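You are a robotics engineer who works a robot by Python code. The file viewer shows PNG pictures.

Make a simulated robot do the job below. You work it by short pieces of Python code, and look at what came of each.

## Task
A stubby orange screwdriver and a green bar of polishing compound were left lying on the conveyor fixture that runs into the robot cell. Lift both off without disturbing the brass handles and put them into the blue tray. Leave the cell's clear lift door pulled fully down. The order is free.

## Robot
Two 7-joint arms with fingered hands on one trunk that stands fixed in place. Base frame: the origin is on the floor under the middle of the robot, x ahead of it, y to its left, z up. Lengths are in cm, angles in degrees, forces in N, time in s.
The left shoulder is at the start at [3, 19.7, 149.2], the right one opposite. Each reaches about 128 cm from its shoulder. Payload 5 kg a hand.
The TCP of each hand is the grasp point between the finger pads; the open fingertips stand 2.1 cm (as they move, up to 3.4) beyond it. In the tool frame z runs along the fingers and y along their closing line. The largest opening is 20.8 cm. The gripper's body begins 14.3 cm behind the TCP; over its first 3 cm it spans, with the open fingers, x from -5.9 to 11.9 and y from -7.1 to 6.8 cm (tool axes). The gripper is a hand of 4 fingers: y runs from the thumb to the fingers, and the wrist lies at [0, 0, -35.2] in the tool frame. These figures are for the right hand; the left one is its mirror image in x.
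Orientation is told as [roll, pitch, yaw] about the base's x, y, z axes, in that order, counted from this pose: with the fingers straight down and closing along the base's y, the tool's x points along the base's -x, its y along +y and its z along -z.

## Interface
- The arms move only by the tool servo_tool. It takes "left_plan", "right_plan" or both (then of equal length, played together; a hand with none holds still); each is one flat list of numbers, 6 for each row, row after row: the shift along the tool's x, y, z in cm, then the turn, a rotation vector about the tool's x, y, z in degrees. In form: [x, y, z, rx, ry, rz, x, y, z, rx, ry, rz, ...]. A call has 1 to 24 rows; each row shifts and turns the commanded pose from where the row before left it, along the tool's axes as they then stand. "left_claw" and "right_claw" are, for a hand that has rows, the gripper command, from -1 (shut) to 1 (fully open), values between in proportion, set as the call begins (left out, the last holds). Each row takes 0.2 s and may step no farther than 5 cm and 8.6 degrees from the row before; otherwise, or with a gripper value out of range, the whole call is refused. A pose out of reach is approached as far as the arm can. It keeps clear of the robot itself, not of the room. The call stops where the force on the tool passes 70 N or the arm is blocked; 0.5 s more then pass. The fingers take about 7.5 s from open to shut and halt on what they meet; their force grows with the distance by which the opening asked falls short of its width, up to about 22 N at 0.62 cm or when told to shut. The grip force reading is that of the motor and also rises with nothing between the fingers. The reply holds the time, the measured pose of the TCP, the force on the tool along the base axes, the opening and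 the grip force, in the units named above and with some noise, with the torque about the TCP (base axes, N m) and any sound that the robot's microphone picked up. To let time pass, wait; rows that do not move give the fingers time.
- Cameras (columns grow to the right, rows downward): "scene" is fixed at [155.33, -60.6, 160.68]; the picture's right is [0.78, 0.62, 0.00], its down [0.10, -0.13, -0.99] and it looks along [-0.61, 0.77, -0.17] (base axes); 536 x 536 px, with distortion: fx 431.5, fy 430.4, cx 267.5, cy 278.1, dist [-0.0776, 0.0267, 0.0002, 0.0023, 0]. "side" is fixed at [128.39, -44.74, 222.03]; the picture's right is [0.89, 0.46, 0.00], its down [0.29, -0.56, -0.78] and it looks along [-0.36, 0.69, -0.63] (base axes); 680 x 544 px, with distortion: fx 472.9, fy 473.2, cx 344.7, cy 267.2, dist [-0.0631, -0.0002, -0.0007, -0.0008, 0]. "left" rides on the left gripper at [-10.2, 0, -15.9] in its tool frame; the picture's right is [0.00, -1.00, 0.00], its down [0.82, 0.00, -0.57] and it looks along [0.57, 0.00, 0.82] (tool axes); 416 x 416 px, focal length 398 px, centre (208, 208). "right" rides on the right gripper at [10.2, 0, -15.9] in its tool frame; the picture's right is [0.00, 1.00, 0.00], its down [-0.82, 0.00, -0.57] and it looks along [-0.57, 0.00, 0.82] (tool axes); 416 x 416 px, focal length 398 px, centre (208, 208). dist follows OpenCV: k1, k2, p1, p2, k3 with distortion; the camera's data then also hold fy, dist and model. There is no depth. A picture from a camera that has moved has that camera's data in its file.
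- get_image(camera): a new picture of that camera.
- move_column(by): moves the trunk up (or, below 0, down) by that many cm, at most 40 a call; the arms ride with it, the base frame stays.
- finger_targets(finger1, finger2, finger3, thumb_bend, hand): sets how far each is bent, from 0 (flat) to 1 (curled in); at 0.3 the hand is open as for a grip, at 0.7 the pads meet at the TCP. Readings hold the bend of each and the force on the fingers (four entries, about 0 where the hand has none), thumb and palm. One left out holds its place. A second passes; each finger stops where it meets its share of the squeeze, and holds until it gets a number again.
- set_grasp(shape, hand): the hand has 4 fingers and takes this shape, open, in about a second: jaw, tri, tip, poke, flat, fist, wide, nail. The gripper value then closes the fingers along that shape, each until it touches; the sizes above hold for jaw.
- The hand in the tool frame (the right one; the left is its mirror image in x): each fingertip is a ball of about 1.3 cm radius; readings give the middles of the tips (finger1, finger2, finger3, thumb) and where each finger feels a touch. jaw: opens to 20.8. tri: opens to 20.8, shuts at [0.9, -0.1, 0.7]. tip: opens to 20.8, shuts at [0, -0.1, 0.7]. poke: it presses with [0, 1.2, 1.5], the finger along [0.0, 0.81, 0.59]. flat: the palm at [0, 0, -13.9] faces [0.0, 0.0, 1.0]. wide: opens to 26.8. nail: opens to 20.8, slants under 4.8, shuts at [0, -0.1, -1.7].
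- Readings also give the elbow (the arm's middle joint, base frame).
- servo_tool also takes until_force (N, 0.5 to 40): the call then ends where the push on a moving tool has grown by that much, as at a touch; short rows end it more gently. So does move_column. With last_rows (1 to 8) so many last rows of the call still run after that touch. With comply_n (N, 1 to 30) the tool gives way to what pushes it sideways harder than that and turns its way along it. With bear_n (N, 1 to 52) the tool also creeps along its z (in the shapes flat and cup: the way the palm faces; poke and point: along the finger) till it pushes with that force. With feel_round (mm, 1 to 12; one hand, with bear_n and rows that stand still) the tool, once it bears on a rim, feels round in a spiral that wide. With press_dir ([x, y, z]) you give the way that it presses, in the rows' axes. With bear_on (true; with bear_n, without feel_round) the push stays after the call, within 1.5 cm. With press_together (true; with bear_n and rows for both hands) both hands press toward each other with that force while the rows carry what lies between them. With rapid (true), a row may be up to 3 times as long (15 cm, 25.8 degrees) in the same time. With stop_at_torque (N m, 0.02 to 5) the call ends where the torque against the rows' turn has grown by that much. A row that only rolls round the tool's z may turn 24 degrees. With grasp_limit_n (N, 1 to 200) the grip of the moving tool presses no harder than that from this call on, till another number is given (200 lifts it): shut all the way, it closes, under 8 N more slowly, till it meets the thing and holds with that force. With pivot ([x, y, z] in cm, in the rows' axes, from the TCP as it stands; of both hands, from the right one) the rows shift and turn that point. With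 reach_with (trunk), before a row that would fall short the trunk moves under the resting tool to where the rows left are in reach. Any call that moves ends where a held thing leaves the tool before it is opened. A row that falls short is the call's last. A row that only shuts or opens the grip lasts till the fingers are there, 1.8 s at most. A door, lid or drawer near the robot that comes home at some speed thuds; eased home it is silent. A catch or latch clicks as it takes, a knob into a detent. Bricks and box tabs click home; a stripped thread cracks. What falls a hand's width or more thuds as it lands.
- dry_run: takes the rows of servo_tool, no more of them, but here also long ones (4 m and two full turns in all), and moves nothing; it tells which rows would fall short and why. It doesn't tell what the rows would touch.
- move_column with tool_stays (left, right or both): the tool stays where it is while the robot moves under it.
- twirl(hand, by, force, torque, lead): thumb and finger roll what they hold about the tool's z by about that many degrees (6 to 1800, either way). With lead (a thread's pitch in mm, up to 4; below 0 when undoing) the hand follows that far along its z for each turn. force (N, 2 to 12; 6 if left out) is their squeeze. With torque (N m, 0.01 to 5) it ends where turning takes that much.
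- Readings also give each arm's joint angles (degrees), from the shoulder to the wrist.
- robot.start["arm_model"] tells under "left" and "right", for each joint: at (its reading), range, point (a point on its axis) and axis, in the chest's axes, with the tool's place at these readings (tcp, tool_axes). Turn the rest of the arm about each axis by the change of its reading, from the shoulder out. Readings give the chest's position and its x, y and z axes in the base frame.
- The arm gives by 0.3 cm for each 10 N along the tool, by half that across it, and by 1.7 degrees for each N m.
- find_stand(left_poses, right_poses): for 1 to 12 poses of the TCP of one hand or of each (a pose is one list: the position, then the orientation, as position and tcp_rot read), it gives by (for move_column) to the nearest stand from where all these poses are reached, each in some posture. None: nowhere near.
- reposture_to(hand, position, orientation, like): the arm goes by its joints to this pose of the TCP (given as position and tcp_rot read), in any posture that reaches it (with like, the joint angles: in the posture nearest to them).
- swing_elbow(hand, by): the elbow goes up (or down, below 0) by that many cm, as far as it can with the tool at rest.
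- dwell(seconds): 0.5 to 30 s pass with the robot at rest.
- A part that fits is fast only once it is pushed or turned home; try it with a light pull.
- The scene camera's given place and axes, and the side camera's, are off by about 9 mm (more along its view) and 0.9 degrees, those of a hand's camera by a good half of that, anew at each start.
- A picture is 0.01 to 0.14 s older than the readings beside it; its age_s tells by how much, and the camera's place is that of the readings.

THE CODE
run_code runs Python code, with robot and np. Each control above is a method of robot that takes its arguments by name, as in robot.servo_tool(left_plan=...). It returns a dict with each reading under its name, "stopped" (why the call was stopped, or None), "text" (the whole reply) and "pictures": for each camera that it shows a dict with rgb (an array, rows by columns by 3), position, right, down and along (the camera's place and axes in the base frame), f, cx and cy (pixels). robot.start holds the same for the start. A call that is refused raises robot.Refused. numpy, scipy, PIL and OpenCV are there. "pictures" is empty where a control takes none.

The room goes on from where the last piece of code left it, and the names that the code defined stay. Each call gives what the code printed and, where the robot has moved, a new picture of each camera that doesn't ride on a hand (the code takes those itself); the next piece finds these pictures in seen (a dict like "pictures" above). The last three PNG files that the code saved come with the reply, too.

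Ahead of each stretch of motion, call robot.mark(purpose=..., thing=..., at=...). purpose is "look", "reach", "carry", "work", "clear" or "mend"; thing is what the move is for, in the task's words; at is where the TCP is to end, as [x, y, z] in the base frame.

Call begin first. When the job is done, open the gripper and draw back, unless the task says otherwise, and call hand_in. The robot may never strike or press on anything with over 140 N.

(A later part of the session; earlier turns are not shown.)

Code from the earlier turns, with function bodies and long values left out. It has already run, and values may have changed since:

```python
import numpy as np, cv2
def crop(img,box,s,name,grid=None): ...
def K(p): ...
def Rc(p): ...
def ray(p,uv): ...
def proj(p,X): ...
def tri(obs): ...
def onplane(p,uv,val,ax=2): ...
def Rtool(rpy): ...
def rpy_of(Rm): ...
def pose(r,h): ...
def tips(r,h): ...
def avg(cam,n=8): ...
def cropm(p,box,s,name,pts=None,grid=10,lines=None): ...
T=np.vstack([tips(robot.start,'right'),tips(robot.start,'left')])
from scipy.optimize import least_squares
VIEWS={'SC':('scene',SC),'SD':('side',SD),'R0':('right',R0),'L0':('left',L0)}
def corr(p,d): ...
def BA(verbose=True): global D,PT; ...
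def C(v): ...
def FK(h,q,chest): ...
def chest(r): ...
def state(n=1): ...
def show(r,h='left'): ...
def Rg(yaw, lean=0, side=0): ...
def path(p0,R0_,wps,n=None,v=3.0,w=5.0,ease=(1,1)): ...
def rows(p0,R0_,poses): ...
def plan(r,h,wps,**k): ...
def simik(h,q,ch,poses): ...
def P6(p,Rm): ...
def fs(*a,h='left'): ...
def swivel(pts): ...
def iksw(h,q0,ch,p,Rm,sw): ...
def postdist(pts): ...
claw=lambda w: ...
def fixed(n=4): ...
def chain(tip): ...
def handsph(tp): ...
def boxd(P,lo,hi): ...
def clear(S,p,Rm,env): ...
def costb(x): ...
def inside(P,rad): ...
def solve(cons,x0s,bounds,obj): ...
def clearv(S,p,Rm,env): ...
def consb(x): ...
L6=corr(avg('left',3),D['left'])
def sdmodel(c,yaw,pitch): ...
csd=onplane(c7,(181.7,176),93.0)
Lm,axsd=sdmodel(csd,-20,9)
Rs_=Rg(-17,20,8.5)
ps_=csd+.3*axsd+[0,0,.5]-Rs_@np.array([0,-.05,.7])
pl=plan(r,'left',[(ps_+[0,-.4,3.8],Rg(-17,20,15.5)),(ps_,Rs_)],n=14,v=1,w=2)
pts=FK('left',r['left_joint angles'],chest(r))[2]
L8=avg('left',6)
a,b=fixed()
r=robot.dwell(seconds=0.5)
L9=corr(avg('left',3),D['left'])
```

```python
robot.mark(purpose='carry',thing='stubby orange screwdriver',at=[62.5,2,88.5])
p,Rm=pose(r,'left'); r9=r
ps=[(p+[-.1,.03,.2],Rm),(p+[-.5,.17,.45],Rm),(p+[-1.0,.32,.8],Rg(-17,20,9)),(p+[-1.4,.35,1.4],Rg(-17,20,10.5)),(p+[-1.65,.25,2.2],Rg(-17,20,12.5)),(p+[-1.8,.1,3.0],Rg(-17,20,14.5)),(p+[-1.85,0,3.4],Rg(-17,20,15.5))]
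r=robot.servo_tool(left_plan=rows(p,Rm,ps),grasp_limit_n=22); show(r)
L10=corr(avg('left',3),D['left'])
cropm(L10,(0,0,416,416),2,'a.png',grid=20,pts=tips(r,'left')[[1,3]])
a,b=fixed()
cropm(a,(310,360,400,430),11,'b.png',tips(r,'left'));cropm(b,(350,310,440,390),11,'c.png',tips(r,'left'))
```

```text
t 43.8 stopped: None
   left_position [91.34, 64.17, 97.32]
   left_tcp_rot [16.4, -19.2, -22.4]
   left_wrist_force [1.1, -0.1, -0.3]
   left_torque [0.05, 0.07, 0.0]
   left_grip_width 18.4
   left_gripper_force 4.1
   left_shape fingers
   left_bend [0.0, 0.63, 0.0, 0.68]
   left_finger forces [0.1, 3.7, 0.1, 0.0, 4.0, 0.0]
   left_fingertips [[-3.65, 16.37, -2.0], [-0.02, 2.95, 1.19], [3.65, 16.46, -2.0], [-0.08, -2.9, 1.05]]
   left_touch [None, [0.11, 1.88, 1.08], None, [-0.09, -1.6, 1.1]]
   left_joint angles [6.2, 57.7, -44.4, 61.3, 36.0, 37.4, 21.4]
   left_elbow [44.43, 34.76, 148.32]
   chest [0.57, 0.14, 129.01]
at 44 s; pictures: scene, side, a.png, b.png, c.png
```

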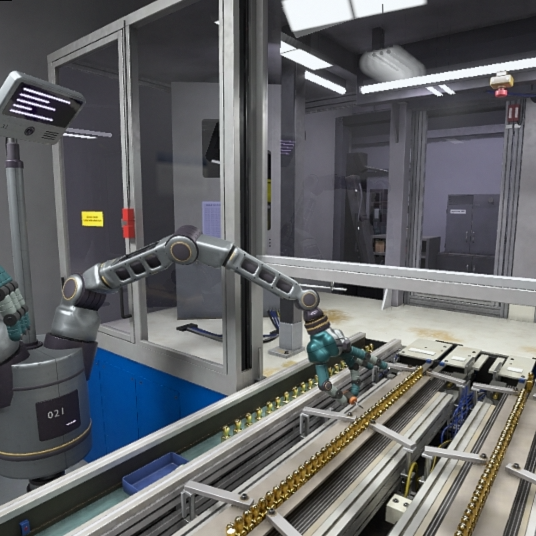

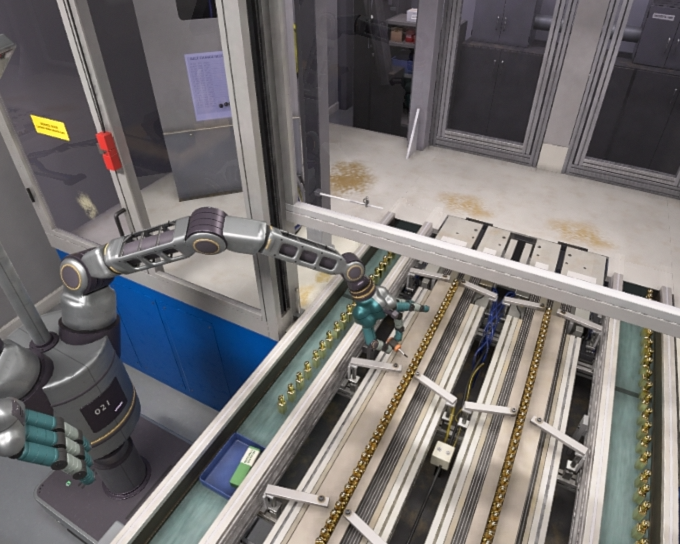

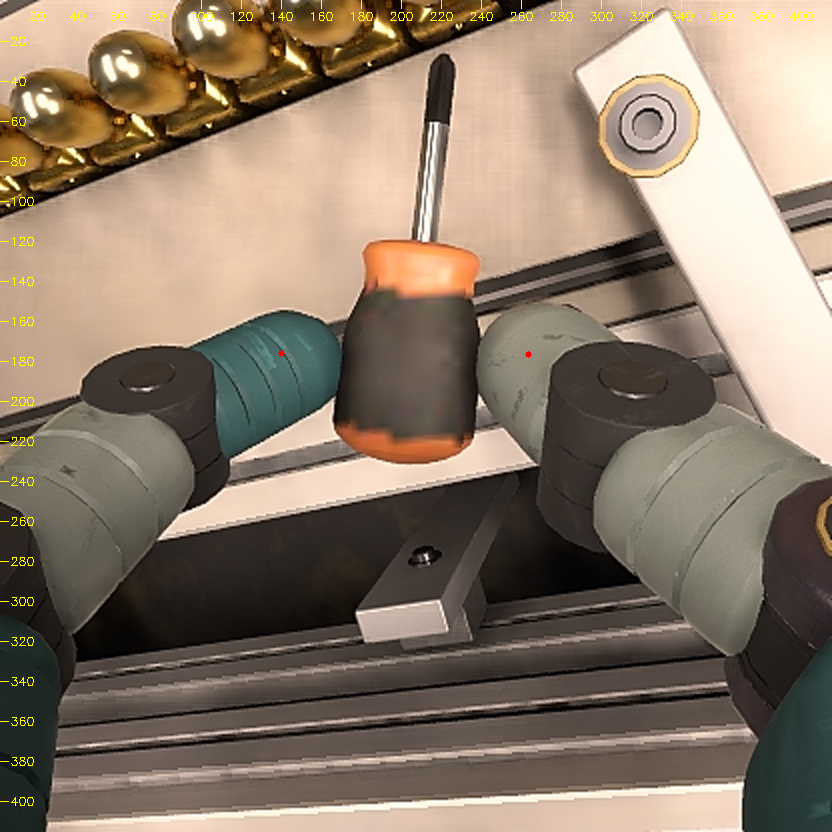

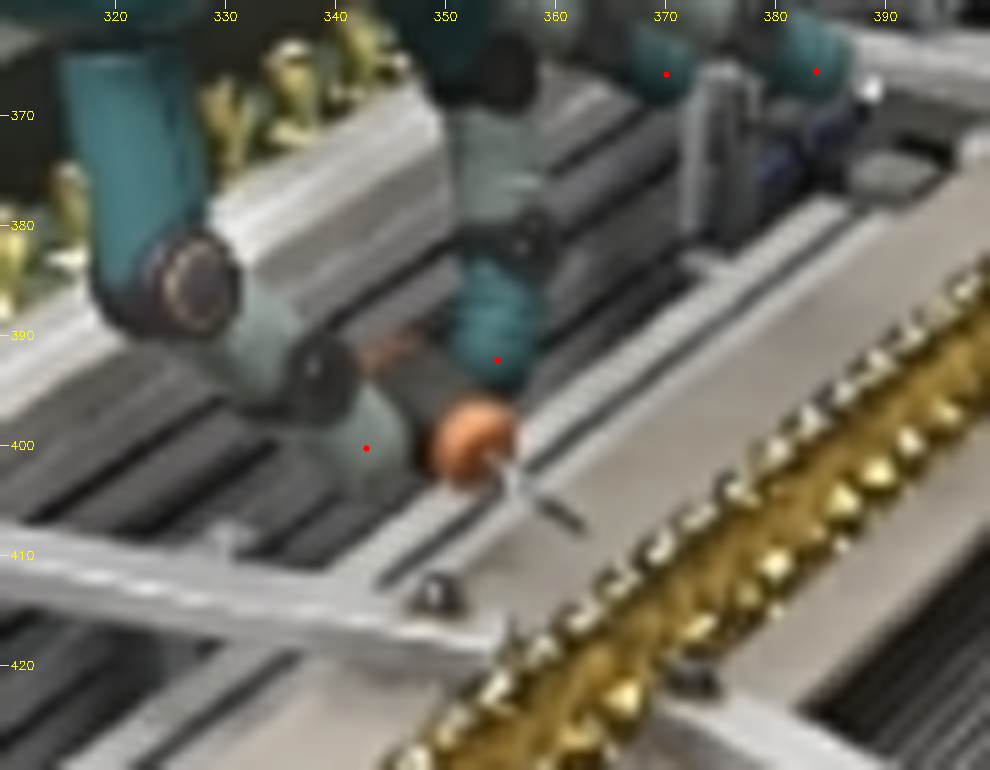

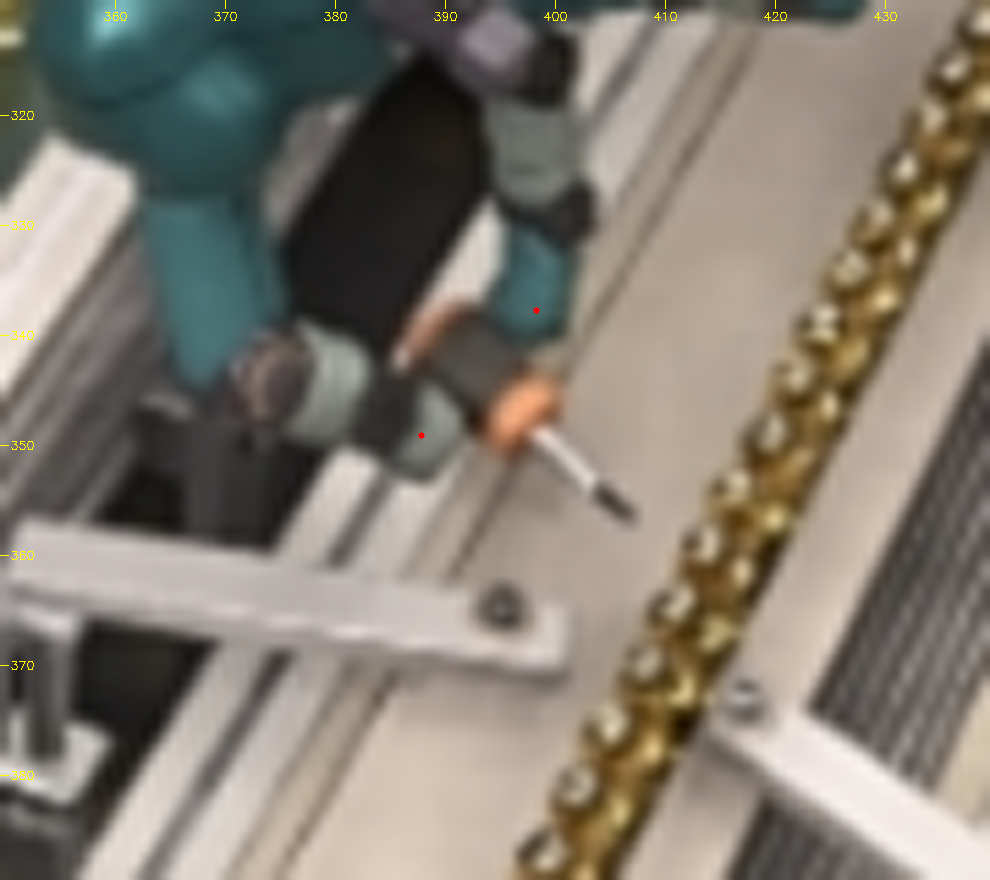

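```python
p,Rm=pose(r,'left')
tipw,e=tri([(L10,(221,27)),(a,(362.5,407.7)),(b,(407,356.7))]); nk,e2=tri([(L10,(211,121)),(a,(353.7,401)),(b,(397.8,348))])
tipT,nkT=Rm.T@(tipw-p),Rm.T@(nk-p); axT=(tipT-nkT)/np.linalg.norm(tipT-nkT); print(tipT,nkT,axT,e,e2)
cT=nkT-axT*3.0; print(cT)
barw=np.array([onplane(L6,uv,86.6) for uv in [(97,143),(105,215),(357,214),(361,134)]]); print(barw)
for uv in [(71,115),(79,310),(100,100),(380,121),(100,327),(380,371),(408,340)]: print(onplane(L6,uv,87.3))
def links(c,rad):
    return [np.r_[np.array(c[j])*(1-a_)+np.array(c[j+1])*a_,rad[j]*(1-a_)+rad[j+1]*a_] for j in range(3) for a_ in np.linspace(0,1,6)]
H=links([[0,-4,-14.6],[0,-7.7,-7.0],[0,-4.55,-2.3],[0,-3.25,1.1]],[2.1,2.1,1.85,1.45])+links([[0,4,-14.6],[0,7.2,-6.7],[0,5.5,-1.6],[0,3.4,1.25]],[1.8,1.8,1.6,1.3])
for sx in (-3.7,3.7): H+=links(chain([sx,16.4,-2]),[1.8,1.8,1.6,1.3])
Ssd=np.vstack([H]+[np.r_[cT+axT*t,rad] for t,rad in ((-.9,1.7),(0,1.7),(1,1.6),(2,1.4),(4,.3),(5,.3),(6,.3),(7.2,.25))])
ENV=[((50,-50,60),(80,60,83.9)),((58.4,-3.75,80),(58.85,14.3,87.4)),((71.2,-3.75,80),(71.6,14.3,87.4)),((58.5,-3.8,80),(71.6,-3.4,87.4)),((58.5,13.9,80),(71.6,14.3,87.4)),((52.4,-50,60),(56.5,60,92.3)),((72.8,-50,60),(76.8,60,92.3)),((65.3,28.7,80),(67.8,60,91.5))]
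def inside(P,rad): return min((P[:,0]-59.0-rad).min(),(71.1-P[:,0]-rad).min(),(P[:,1]+3.2-rad).min(),(13.7-P[:,1]-rad).min())
y0=barw[2,1]
bars=[((barw[2,0]-.2,y0,80),(71,y0+4,86.7)),((barw[2,0]-.7,y0+4,80),(70.5,y0+9,86.7)),((barw[1,0],y0+9,80),(70,13.6,86.7))]
env=ENV+bars
def cons(x):
    R_=Rg(x[3],x[4],x[5]); P=x[:3]+Ssd[-8:,:3]@R_.T; P[:,2]=85.5
    return np.r_[clearv(Ssd,x[:3],R_,env)-.2,np.min([boxd(P,*b_) for b_ in bars],0)-Ssd[-8:,3]-.3,inside(P,Ssd[-8:,3])-.25]
for x0 in ([62.6,1.8,90,-22,8,0],[62.6,2.5,89,-28,12,5],[63,3.5,90,-35,15,10],[63,5,91,-60,10,20],[63,5,91,60,10,20],[62.5,6,91,-80,10,20]):
    print(solve(cons,[x0],[(60,71),(-2,13),(86,92),(-90,75),(0,25),(-10,30)],lambda x:x[2]))
```

```text
[-5.97 -0.82  4.61] [-2.16 -0.35  2.51] [-0.87 -0.11  0.48] [array([-1.5, -0.7]), array([-0.1, -0.1]), array([-0.1,  0.2])] [array([-1.5,  1.5]), array([-0.2, -0.3]), array([0.2, 0.5])]
[ 0.45 -0.04  1.07]
[[69.1  12.95 86.6 ]
 [65.27 12.59 86.6 ]
 [66.99 -0.13 86.6 ]
 [70.78  0.44 86.6 ]]
[70.47 13.91 87.3 ]
[59.52 13.95 87.3 ]
[71.29 12.45 87.3 ]
[71.5  -0.06 87.3 ]
[58.59 12.72 87.3 ]
[58.67 -2.81 87.3 ]
[60.84 -3.72 87.3 ]
[ 62.59   1.8   86.99 -21.56  19.65  -7.19]
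[ 63.36   1.48  88.47 -31.71   5.54  10.51]
[ 63.36   1.48  88.47 -31.71   5.54  10.51]
[ 63.36   1.48  88.47 -31.71   5.54  10.51]
[61.96  4.96 88.58 52.79  2.28 24.9 ]
[ 64.35   5.98  89.27 -77.07   0.     2.96]
at 44 s; pictures: none, as the robot has not moved
```

```python
names=['thumb']*18+['f2']*18+['idle far']*18+['idle near']*18+['sd']*8
def report(x):
    R_=Rg(*x[3:]); P=x[:3]+Ssd[:,:3]@R_.T; d=np.array([boxd(P,*b_)-Ssd[:,3] for b_ in env])
    for n in dict.fromkeys(names):
        idx=[i for i,k in enumerate(names) if k==n]; print('   ',n,d[:,idx].min(1).round(1))
    print('    handle',P[-7],'tip',P[-1])
for mg in (.2,.35,.5,.65):
    def cons(x):
        R_=Rg(x[3],x[4],x[5]); P=x[:3]+Ssd[-8:,:3]@R_.T; P[:,2]=85.5
        cv=clearv(Ssd,x[:3],R_,env)-mg; cv[-8:]+=mg-.1
        return np.r_[cv,np.min([boxd(P,*b_) for b_ in bars],0)-Ssd[-8:,3]-.35,inside(P,Ssd[-8:,3])-.3]
    x=solve(cons,[[62.59,1.8,87.3,-21.56,19.65,-7.19]],[(60,71),(-2,13),(86,92),(-90,75),(0,25),(-12,30)],lambda x:x[2]); print(mg,x)
    if x is not None: report(x)
```

```text
0.2 [ 62.36   1.83  86.96 -21.85  16.19  -6.14]
    thumb [ 0.9  0.3  8.4  0.2 13.8  0.2 10.  28.2  4.1  5.7  9.5]
    f2 [ 0.2  3.6  5.6  6.8  4.4  4.9  7.2 17.2  1.7  0.8  0.8]
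    idle far [ 3.   9.6  0.6 14.9  0.6  9.2  0.2 11.8  9.4  5.3  1.8]
    idle near [ 0.9  3.1  6.5 15.8  1.3  2.4  6.9  8.9 11.5  7.1  2.8]
    sd [ 0.1  0.9  2.6  1.4 10.   3.2  4.2 25.1  0.4  2.5  6. ]
    handle [62.17  1.73 85.81] tip [68.31 -1.73 84.33]
0.35 [ 62.23   1.97  87.12 -21.37  14.1   -6.16]
    thumb [ 1.1  0.4  8.5  0.4 13.7  0.4 10.1 28.3  4.2  5.7  9.4]
    f2 [ 0.4  3.5  5.7  7.   4.4  5.1  7.3 17.1  1.9  1.   0.8]
    idle far [ 3.   9.7  0.8 15.   0.8  9.4  0.3 11.6  9.5  5.5  1.9]
    idle near [ 1.2  3.3  6.8 16.   1.6  2.6  7.1  8.7 11.7  7.3  3.1]
    sd [ 0.1  0.7  2.8  1.6  9.9  3.   4.4 25.   0.3  2.5  6. ]
    handle [62.01  1.88 85.98] tip [68.11 -1.53 84.25]
0.5 [ 62.22   2.07  87.32 -20.49  12.23  -6.92]
    thumb [ 1.3  0.5  8.5  0.5 13.6  0.8 10.1 28.2  4.2  5.7  9.3]
    f2 [ 0.5  3.4  5.8  7.1  4.4  5.3  7.3 17.   2.1  1.1  0.9]
    idle far [ 2.9  9.7  0.9 15.2  0.9  9.7  0.5 11.3  9.6  5.6  1.9]
    idle near [ 1.4  3.5  7.  16.3  1.8  2.8  7.3  8.6 11.9  7.5  3.3]
    sd [ 0.1  0.6  2.9  1.8  9.8  3.   4.5 24.9  0.4  2.5  5.9]
    handle [61.95  1.98 86.19] tip [68.03 -1.36 84.25]
0.65 [ 62.2    2.11  87.56 -19.92  12.27  -8.44]
    thumb [ 1.6  0.7  8.5  0.7 13.6  1.  10.1 28.   4.2  5.6  9.3]
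    f2 [ 0.6  3.4  5.8  7.1  4.3  5.3  7.4 16.8  2.1  1.2  0.9]
    idle far [ 2.7  9.6  1.  15.4  0.9  9.6  0.6 11.2  9.8  5.7  1.9]
    idle near [ 1.2  3.4  7.2 16.5  1.8  2.7  7.5  8.6 12.   7.6  3.3]
    sd [ 0.4  0.6  2.9  1.8  9.8  3.   4.5 24.9  0.3  2.5  5.9]
    handle [61.93  2.   86.43] tip [68.03 -1.33 84.52]
at 44 s; pictures: none, as the robot has not moved
```

```python
Rt_=Rg(-20.5,12.5,-6.9); pt=np.array([62.25,2.0,87.35]); ch2=chest(r)
wps=[((90.3,61,100.5),Rg(-17,20,19)),((79,34,103),Rg(-19,17,10)),(pt+[2,4,13.5],Rg(-20.5,13,-5)),(pt+[0,0,7.5],Rt_)]
ps=path(p,Rm,wps,n=24)
ok=True
for (q,e,w_,err),pp in zip(simik('left',r['left_joint angles'],ch2,ps+[(pt,Rt_)]),ps+[(pt,Rt_)]):
    pts=FK('left',q,ch2)[2]; X=np.linspace(pts[4],pts[5],20); dr=boxd(X,(50,64.4,135.2),(190,69,250)).min()
    print(pp[0],q.round(0),e,'post',round(postdist(pts),1),'rail',dr.round(1)); ok&=(dr>6.5 and postdist(pts)>9 and abs(q[5])>10)
dr_=robot.dry_run(left_plan=rows(p,Rm,ps))['text']; print(dr_,ok)
if ok and dr_.startswith('every'):
    robot.mark(purpose='carry',thing='stubby orange screwdriver',at=pt.tolist())
    r=robot.servo_tool(left_plan=rows(p,Rm,ps)); show(r)
    L11=corr(avg('left',4),D['left'])
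    TR=np.array([[58.62,-3.6,87.3],[71.4,-3.6,87.3],[71.4,14.1,87.3],[58.62,14.1,87.3]]); TL=[(TR[i],TR[(i+1)%4]) for i in range(4)]+[(barw[i],barw[(i+1)%4]) for i in range(4)]
    cropm(L11,(0,0,416,416),2.5,'a.png',grid=20,lines=TL)
    a,b=fixed()
    cropm(a,(90,380,250,520),6,'b.png',tips(r,'left'));cropm(b,(170,390,310,520),7,'c.png',tips(r,'left'))
```

```text
[91.16 63.6  98.04] [  5.  58. -45.  62.  36.  36.  22.] [ 44.85  33.94 148.5 ] post 12.9 rail 8.2
[90.79 62.43 99.49] [  2.  56. -46.  67.  35.  33.  22.] [ 44.37  32.32 150.53] post 14.0 rail 9.3
[ 90.13  60.53 100.61] [ -1.  54. -47.  71.  35.  31.  22.] [ 43.76  30.59 152.57] post 15.1 rail 11.1
[ 89.09  57.7  101.2 ] [ -5.  52. -48.  76.  34.  29.  23.] [ 43.01  28.86 154.53] post 16.3 rail 13.6
[ 87.92  54.66 101.69] [ -8.  51. -48.  80.  34.  28.  23.] [ 42.18  27.14 156.32] post 17.5 rail 16.1
[ 86.64  51.46 102.1 ] [-12.  49. -49.  84.  34.  27.  25.] [ 41.28  25.44 157.96] post 18.8 rail 18.8
[ 85.26  48.14 102.43] [-15.  48. -50.  88.  33.  27.  26.] [ 40.34  23.77 159.44] post 20.2 rail 21.5
[ 83.83  44.76 102.67] [-18.  47. -51.  91.  33.  27.  27.] [ 39.35  22.15 160.78] post 21.6 rail 24.1
[ 82.35  41.38 102.85] [-22.  46. -52.  94.  33.  27.  29.] [ 38.35  20.61 161.97] post 23.1 rail 26.8
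[ 80.86  38.04 102.95] [-25.  45. -52.  97.  33.  27.  30.] [ 37.34  19.14 163.03] post 24.6 rail 29.4
[ 79.37  34.79 103.  ] [-28.  45. -53. 100.  33.  27.  32.] [ 36.34  17.76 163.96] post 26.1 rail 32.0
[ 77.86  31.61 102.99] [-31.  44. -53. 102.  33.  27.  33.] [ 35.34  16.47 164.8 ] post 27.7 rail 34.4
[ 76.21  28.31 102.94] [-34.  44. -53. 105.  33.  28.  35.] [ 34.3   15.28 165.58] post 29.3 rail 36.9
[ 74.46  24.96 102.84] [-37.  43. -53. 107.  34.  28.  37.] [ 33.25  14.18 166.31] post 31.0 rail 39.4
[ 72.67  21.6  102.69] [-39.  43. -53. 109.  34.  28.  38.] [ 32.24  13.2  166.95] post 32.7 rail 41.8
[ 70.88  18.29 102.48] [-41.  42. -52. 111.  35.  28.  40.] [ 31.31  12.32 167.49] post 33.0 rail 44.1
[ 69.14  15.1  102.22] [-43.  42. -52. 113.  36.  29.  41.] [ 30.49  11.54 167.92] post 33.0 rail 46.3
[ 67.49  12.09 101.89] [-45.  42. -51. 114.  37.  29.  42.] [ 29.81  10.85 168.24] post 33.0 rail 48.4
[ 65.98   9.3  101.5 ] [-46.  42. -49. 116.  38.  28.  43.] [ 29.29  10.21 168.44] post 33.0 rail 50.4
[ 64.66   6.8  101.03] [-47.  42. -48. 117.  39.  28.  44.] [ 28.93   9.61 168.53] post 33.0 rail 52.2
[63.57  4.65 99.82] [-47.  43. -46. 118.  41.  27.  44.] [ 29.22   9.12 168.21] post 33.0 rail 53.9
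[62.87  3.26 97.49] [-45.  44. -43. 118.  43.  24.  42.] [ 30.53   9.   167.27] post 33.0 rail 55.0
[62.45  2.41 95.7 ] [-43.  45. -40. 119.  45.  23.  41.] [ 31.64   9.03 166.46] post 33.0 rail 55.6
[62.25  2.   94.85] [-42.  46. -39. 119.  46.  22.  41.] [ 32.18   9.06 166.06] post 33.0 rail 55.9
[62.25  2.   87.35] [-32.  50. -28. 118.  51.  13.  33.] [ 37.76  11.41 161.58] post 33.0 rail 54.6
every row is in reach
left fingertips at the last pose, as now bent (base frame): [[70.8, 16.5, 95.8], [63.2, 4.5, 93.5], [64.0, 18.8, 94.2], [61.2, -0.9, 94.3]] True
t 49.8 stopped: None
   left_position [61.99, 2.11, 94.97]
   left_tcp_rot [-6.9, -12.3, -18.7]
   left_wrist_force [0.0, 0.7, -0.8]
   left_torque [0.01, -0.01, -0.01]
   left_grip_width 18.4
   left_gripper_force 3.7
   left_shape fingers
   left_bend [0.0, 0.63, 0.0, 0.68]
   left_finger forces [0.0, 3.7, 0.1, 0.0, 3.8, 0.0]
   left_fingertips [[-3.65, 16.37, -2.0], [-0.02, 2.95, 1.19], [3.65, 16.46, -2.0], [-0.08, -2.9, 1.05]]
   left_touch [None, [0.08, 1.95, 1.14], None, [-0.02, -1.56, 1.11]]
   left_joint angles [-43.0, 45.1, -39.2, 119.4, 45.9, 21.5, 40.7]
   left_elbow [31.47, 8.85, 166.46]
   chest [0.44, -0.17, 129.02]
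at 50 s; pictures: scene, side, a.png, b.png, c.png
```

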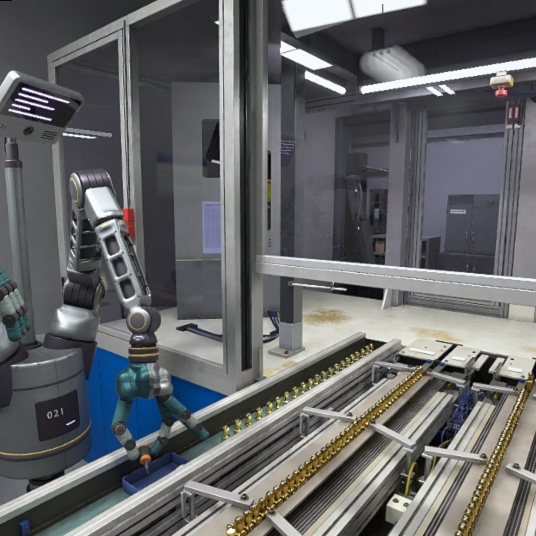

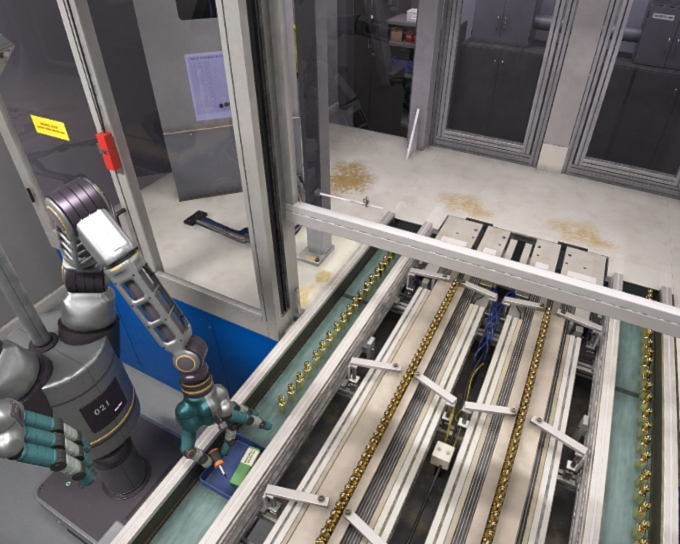

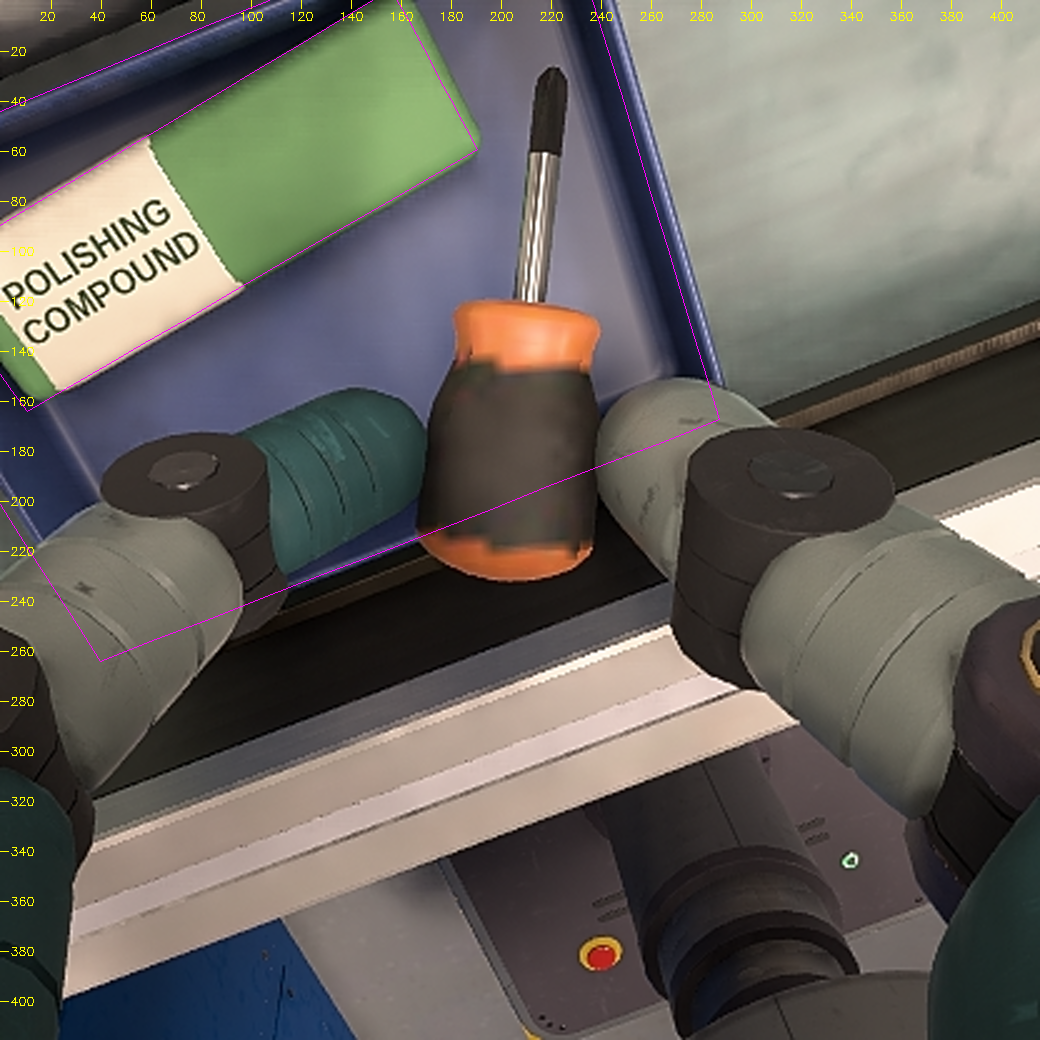

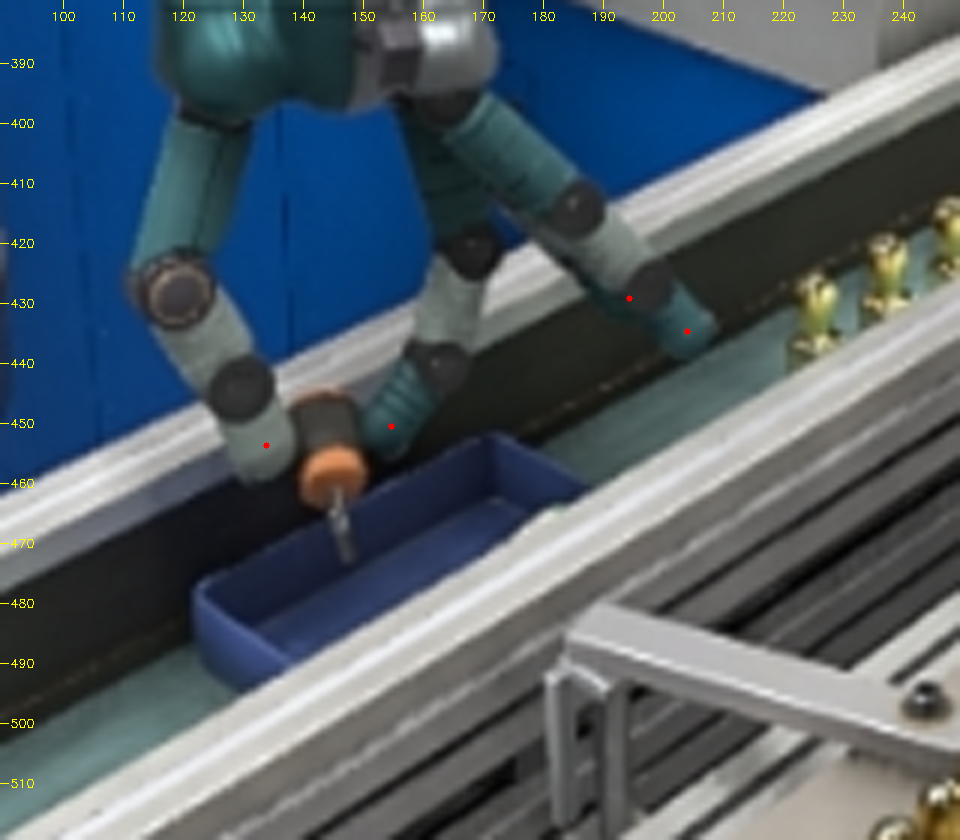

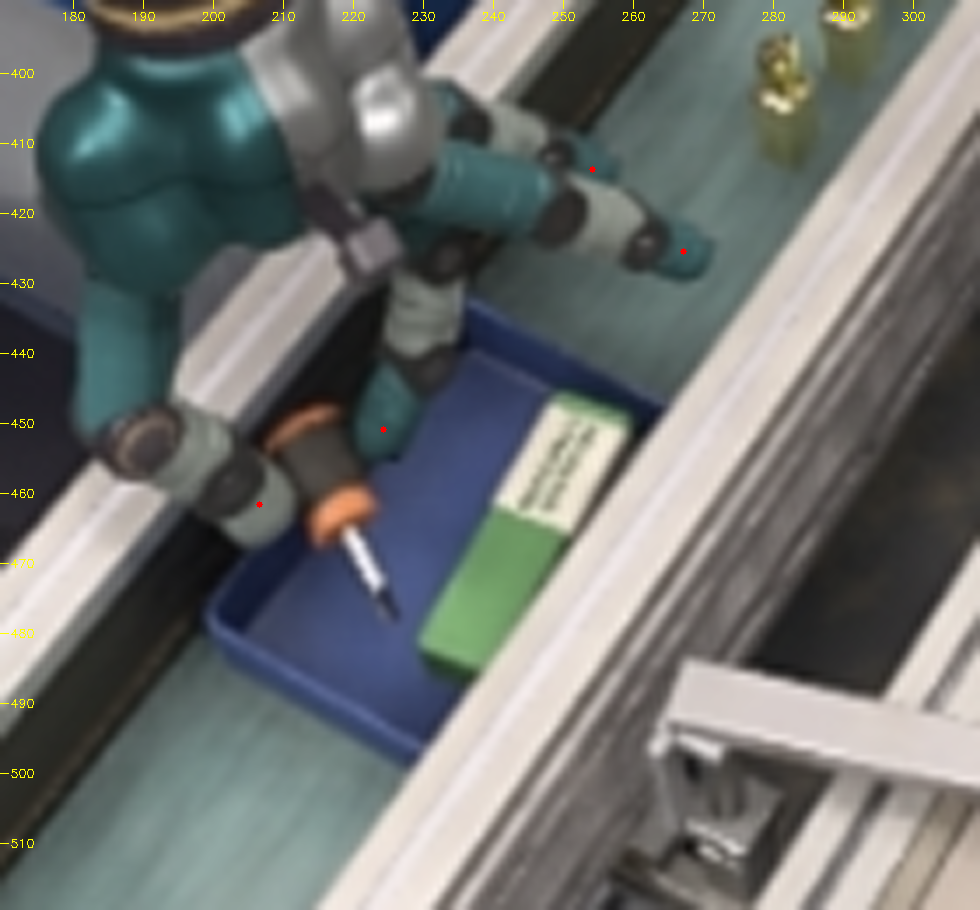

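```python
pt=np.array([62.38,1.98,87.35])
r=robot.servo_tool(left_plan=plan(r,'left',[(pt+[0,0,4.5],Rt_),(pt,Rt_)],n=12,v=1,w=1.5),until_force=3); show(r)
L12=corr(avg('left',4),D['left'])
cropm(L12,(0,0,416,416),2,'a.png',grid=20)
a,b=fixed()
cropm(a,(90,400,250,520),6,'b.png');cropm(b,(170,410,310,520),7,'c.png')
```

```text
t 53.7 stopped: None
   left_position [62.55, 1.8, 87.29]
   left_tcp_rot [-7.1, -12.6, -19.3]
   left_wrist_force [-0.2, -0.1, -0.9]
   left_torque [0.04, -0.01, 0.03]
   left_grip_width 18.4
   left_gripper_force 3.6
   left_shape fingers
   left_bend [0.0, 0.63, 0.0, 0.68]
   left_finger forces [0.0, 3.8, 0.0, 0.0, 3.8, 0.0]
   left_fingertips [[-3.65, 16.37, -2.0], [-0.02, 2.95, 1.19], [3.65, 16.46, -2.0], [-0.08, -2.9, 1.05]]
   left_touch [None, [0.12, 1.9, 1.13], None, [0.04, -1.5, 1.07]]
   left_joint angles [-32.3, 50.2, -28.7, 117.9, 53.1, 13.4, 31.0]
   left_elbow [37.17, 11.21, 161.92]
   chest [0.41, -0.14, 129.14]
at 54 s; pictures: scene, side, a.png, b.png, c.png
```

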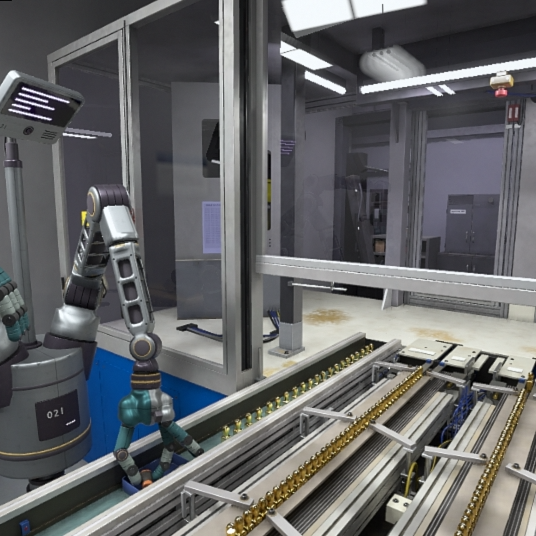

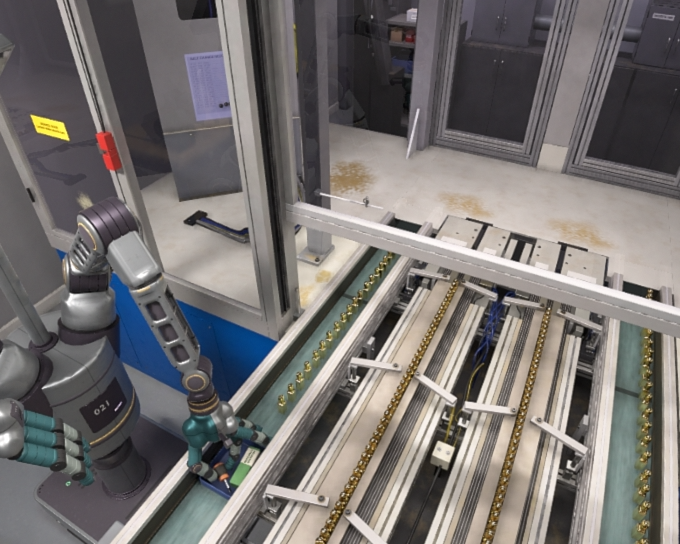

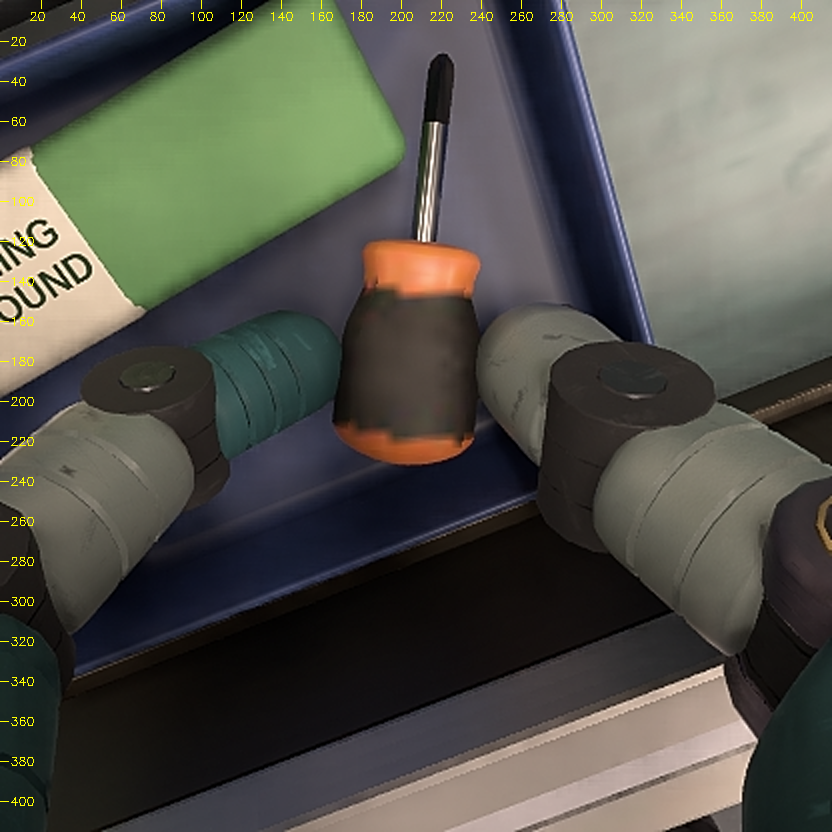

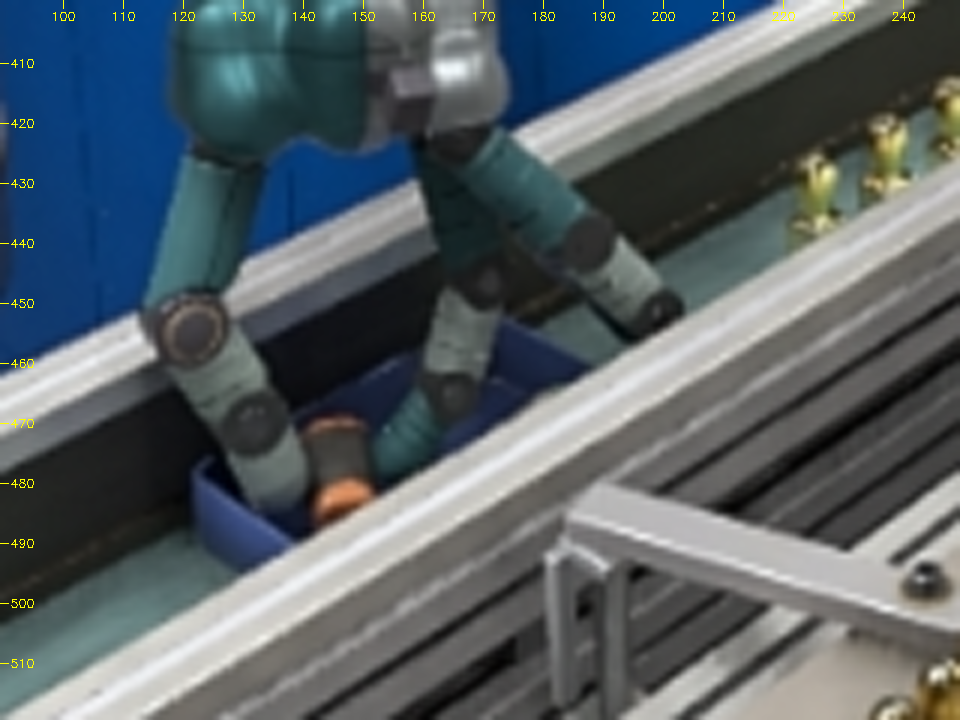

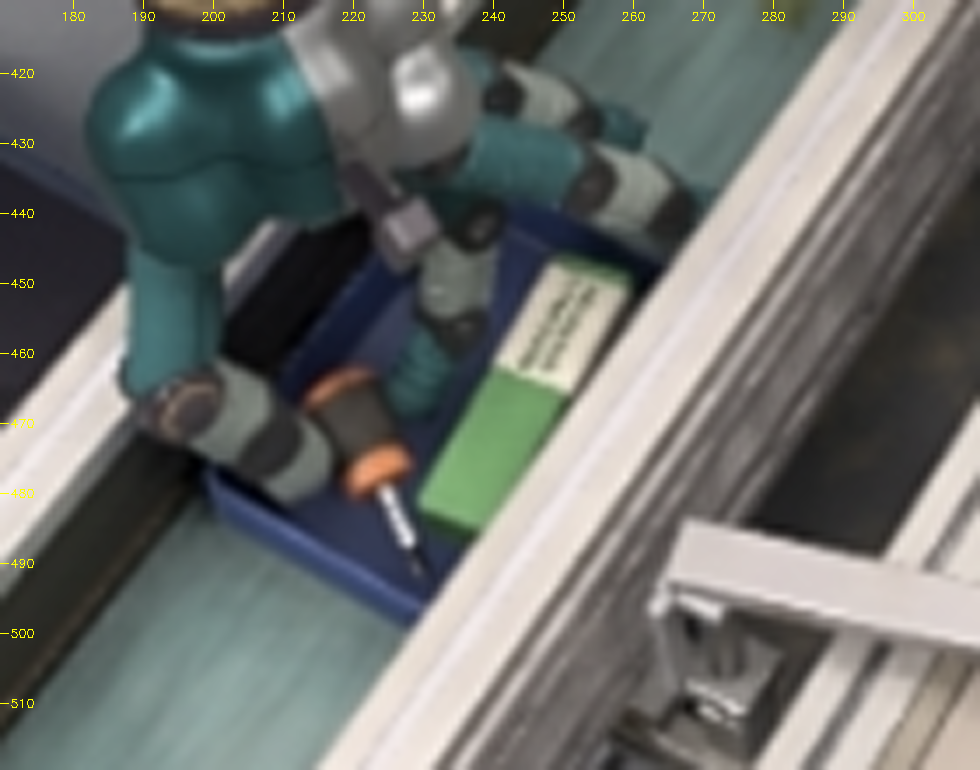

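```python
robot.mark(purpose='clear',thing='stubby orange screwdriver',at=[62.5,2,100])
r=robot.finger_targets(finger2=0.6,thumb_bend=0.66,hand='left'); show(r)
L13=corr(avg('left',4),D['left'])
cropm(L13,(0,0,416,416),2,'a.png',grid=20)
# door rail edges from the two fixed cameras
a,b=fixed(8)
def edges(p,u,v0,v1):
    col=p['rgb'][v0:v1,u,1].astype(float); return col
for X in (65,80,95):
    for cam,n in ((a,'SC'),(b,'SD')):
        u,v=proj(cam,[X,65,138.5])[0]; u=int(round(u));v=int(round(v)); print(X,n,u,v-16,edges(cam,u,v-16,v+16).astype(int).tolist())
```

```text
t 55.0 stopped: None
   left_position [62.57, 1.82, 87.26]
   left_tcp_rot [-7.1, -12.7, -19.3]
   left_wrist_force [0.4, -0.3, -0.2]
   left_mean force [0.02, -0.23, -0.16]
   left_torque [-0.01, 0.0, 0.01]
   left_grip_width 18.14
   left_gripper_force 0.0
   left_shape fingers
   left_bend [0.0, 0.6, 0.0, 0.66]
   left_finger forces [0.1, 0.0, 0.1, 0.0, 0.0, 0.1]
   left_fingertips [[-3.65, 16.37, -2.0], [0.03, 3.93, 0.92], [3.65, 16.46, -2.0], [-0.05, -2.64, 0.57]]
   left_joint angles [-32.1, 50.1, -28.6, 117.9, 53.1, 13.3, 30.9]
   left_elbow [37.02, 11.41, 161.86]
   chest [0.4, -0.14, 129.14]
65 SC 287 252 [58, 57, 52, 51, 106, 206, 242, 181, 179, 182, 183, 183, 164, 182, 192, 171, 170, 170, 170, 170, 170, 170, 171, 172, 119, 57, 46, 48, 48, 53, 62, 59]
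65 SD 324 207 [100, 165, 213, 219, 224, 232, 232, 208, 178, 175, 178, 180, 178, 168, 173, 184, 170, 168, 168, 168, 168, 168, 168, 169, 162, 146, 145, 144, 144, 144, 144, 144]
80 SC 322 255 [81, 80, 79, 73, 97, 232, 236, 198, 181, 184, 184, 185, 182, 177, 201, 186, 176, 177, 177, 177, 177, 177, 177, 178, 181, 159, 88, 76, 78, 72, 92, 231]
80 SD 367 219 [192, 205, 225, 230, 237, 242, 244, 227, 183, 175, 176, 177, 178, 173, 174, 202, 175, 171, 173, 172, 172, 172, 172, 174, 173, 167, 176, 172, 155, 127, 107, 84]
95 SC 363 259 [43, 42, 37, 48, 153, 244, 246, 181, 178, 180, 179, 178, 177, 140, 212, 197, 169, 168, 168, 168, 168, 168, 168, 167, 168, 171, 151, 48, 8, 13, 14, 15]
95 SD 413 233 [233, 245, 242, 247, 250, 250, 231, 179, 175, 177, 176, 178, 172, 151, 203, 176, 167, 167, 166, 166, 167, 167, 167, 167, 165, 139, 115, 110, 100, 91, 89, 90]
at 55 s; pictures: scene, side, a.png
```

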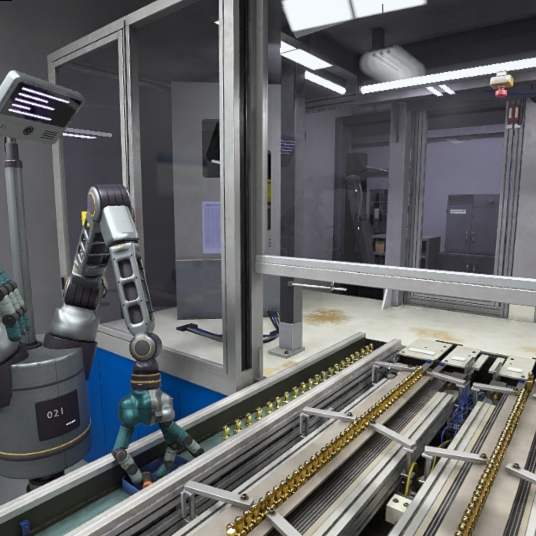

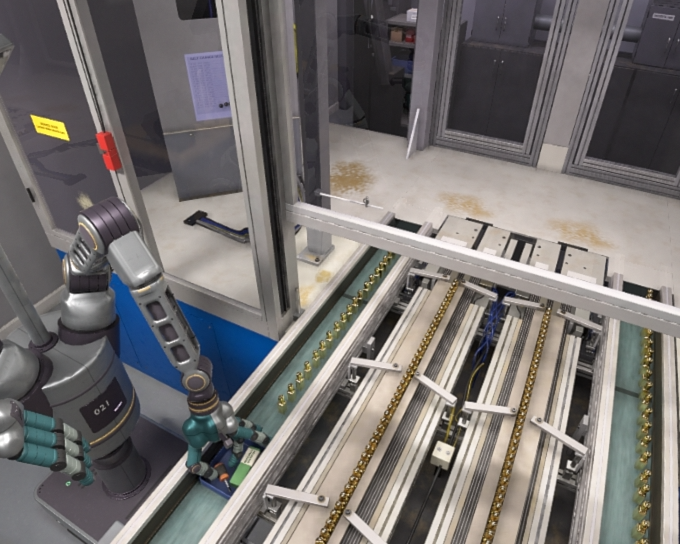

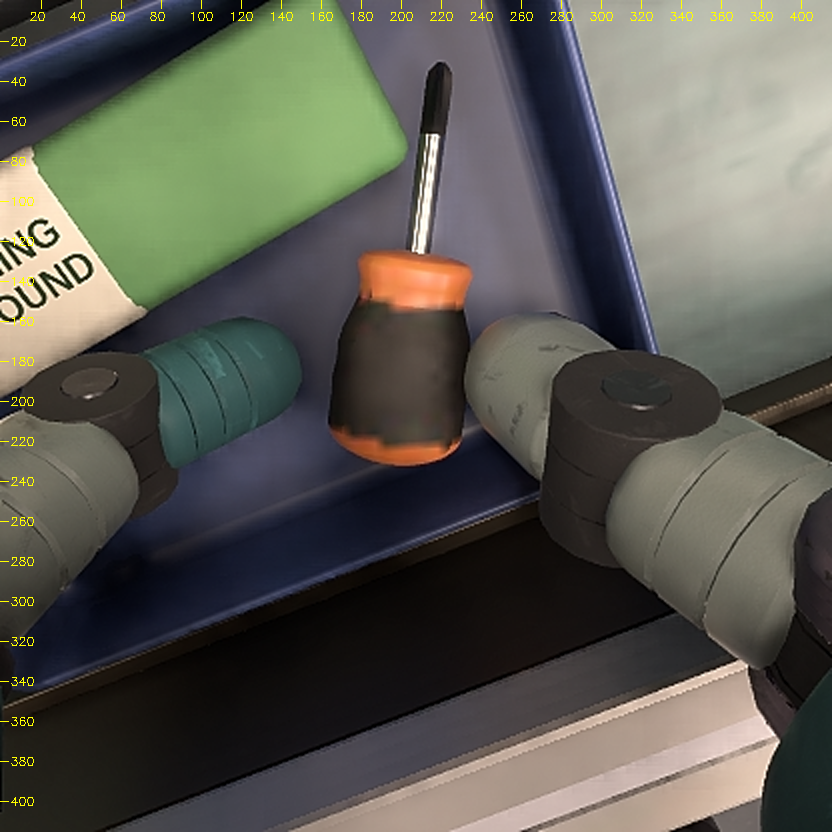

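```python
def linex(obs):
    A=[];B=[]
    for p_,uv in obs:
        o,v=ray(p_,uv); n=np.cross(v,[1,0,0]); n/=np.linalg.norm(n); A.append(n[1:]);B.append(n@o)
    return np.linalg.lstsq(np.array(A),np.array(B),rcond=None)[0]
for n,l in dict(back=[((287,256.2),(324,207.8)),((322,259.4),(400,229))],front=[((287,258.5),(324,214.1)),((322,261.7),(367,226.3)),((363,265.5),(413,239.3))],groove=[((287,265),(324,221.2)),((322,268.4),(367,233.3)),((363,272.6),(413,246.5))],bottom=[((287,276.1),(324,231.2)),((322,280.3),(413,258)),((363,285.4),(413,258))]).items():
    print(n,[linex([(a,u),(b,v)]) for u,v in l])
cD=C('SD')
o=least_squares(lambda y:(proj(cD,T[:3]*[1,-1,1]+[0,2*y[0],0])-np.array([(379.3,118.5),(388.2,120.5),(397.5,122.3)])).ravel(),[66]); print('pane',o.x,o.fun)
cropm(a,(240,335,280,395),14,'a.png');cropm(b,(275,275,320,335),14,'b.png')
```

```text
back [array([ 67.9 , 142.27]), array([ 67.74, 142.19])]
front [array([ 65.25, 141.8 ]), array([ 65.16, 141.76]), array([ 65.15, 141.7 ])]
groove [array([ 64.73, 139.5 ]), array([ 64.75, 139.51]), array([ 64.76, 139.46])]
bottom [array([ 65.08, 135.36]), array([ 64.65, 135.41]), array([ 64.8 , 135.29])]
pane [66.52] [-0.18  0.05  0.01 -0.15 -0.02 -0.13]
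at 55 s; pictures: a.png, b.png
```

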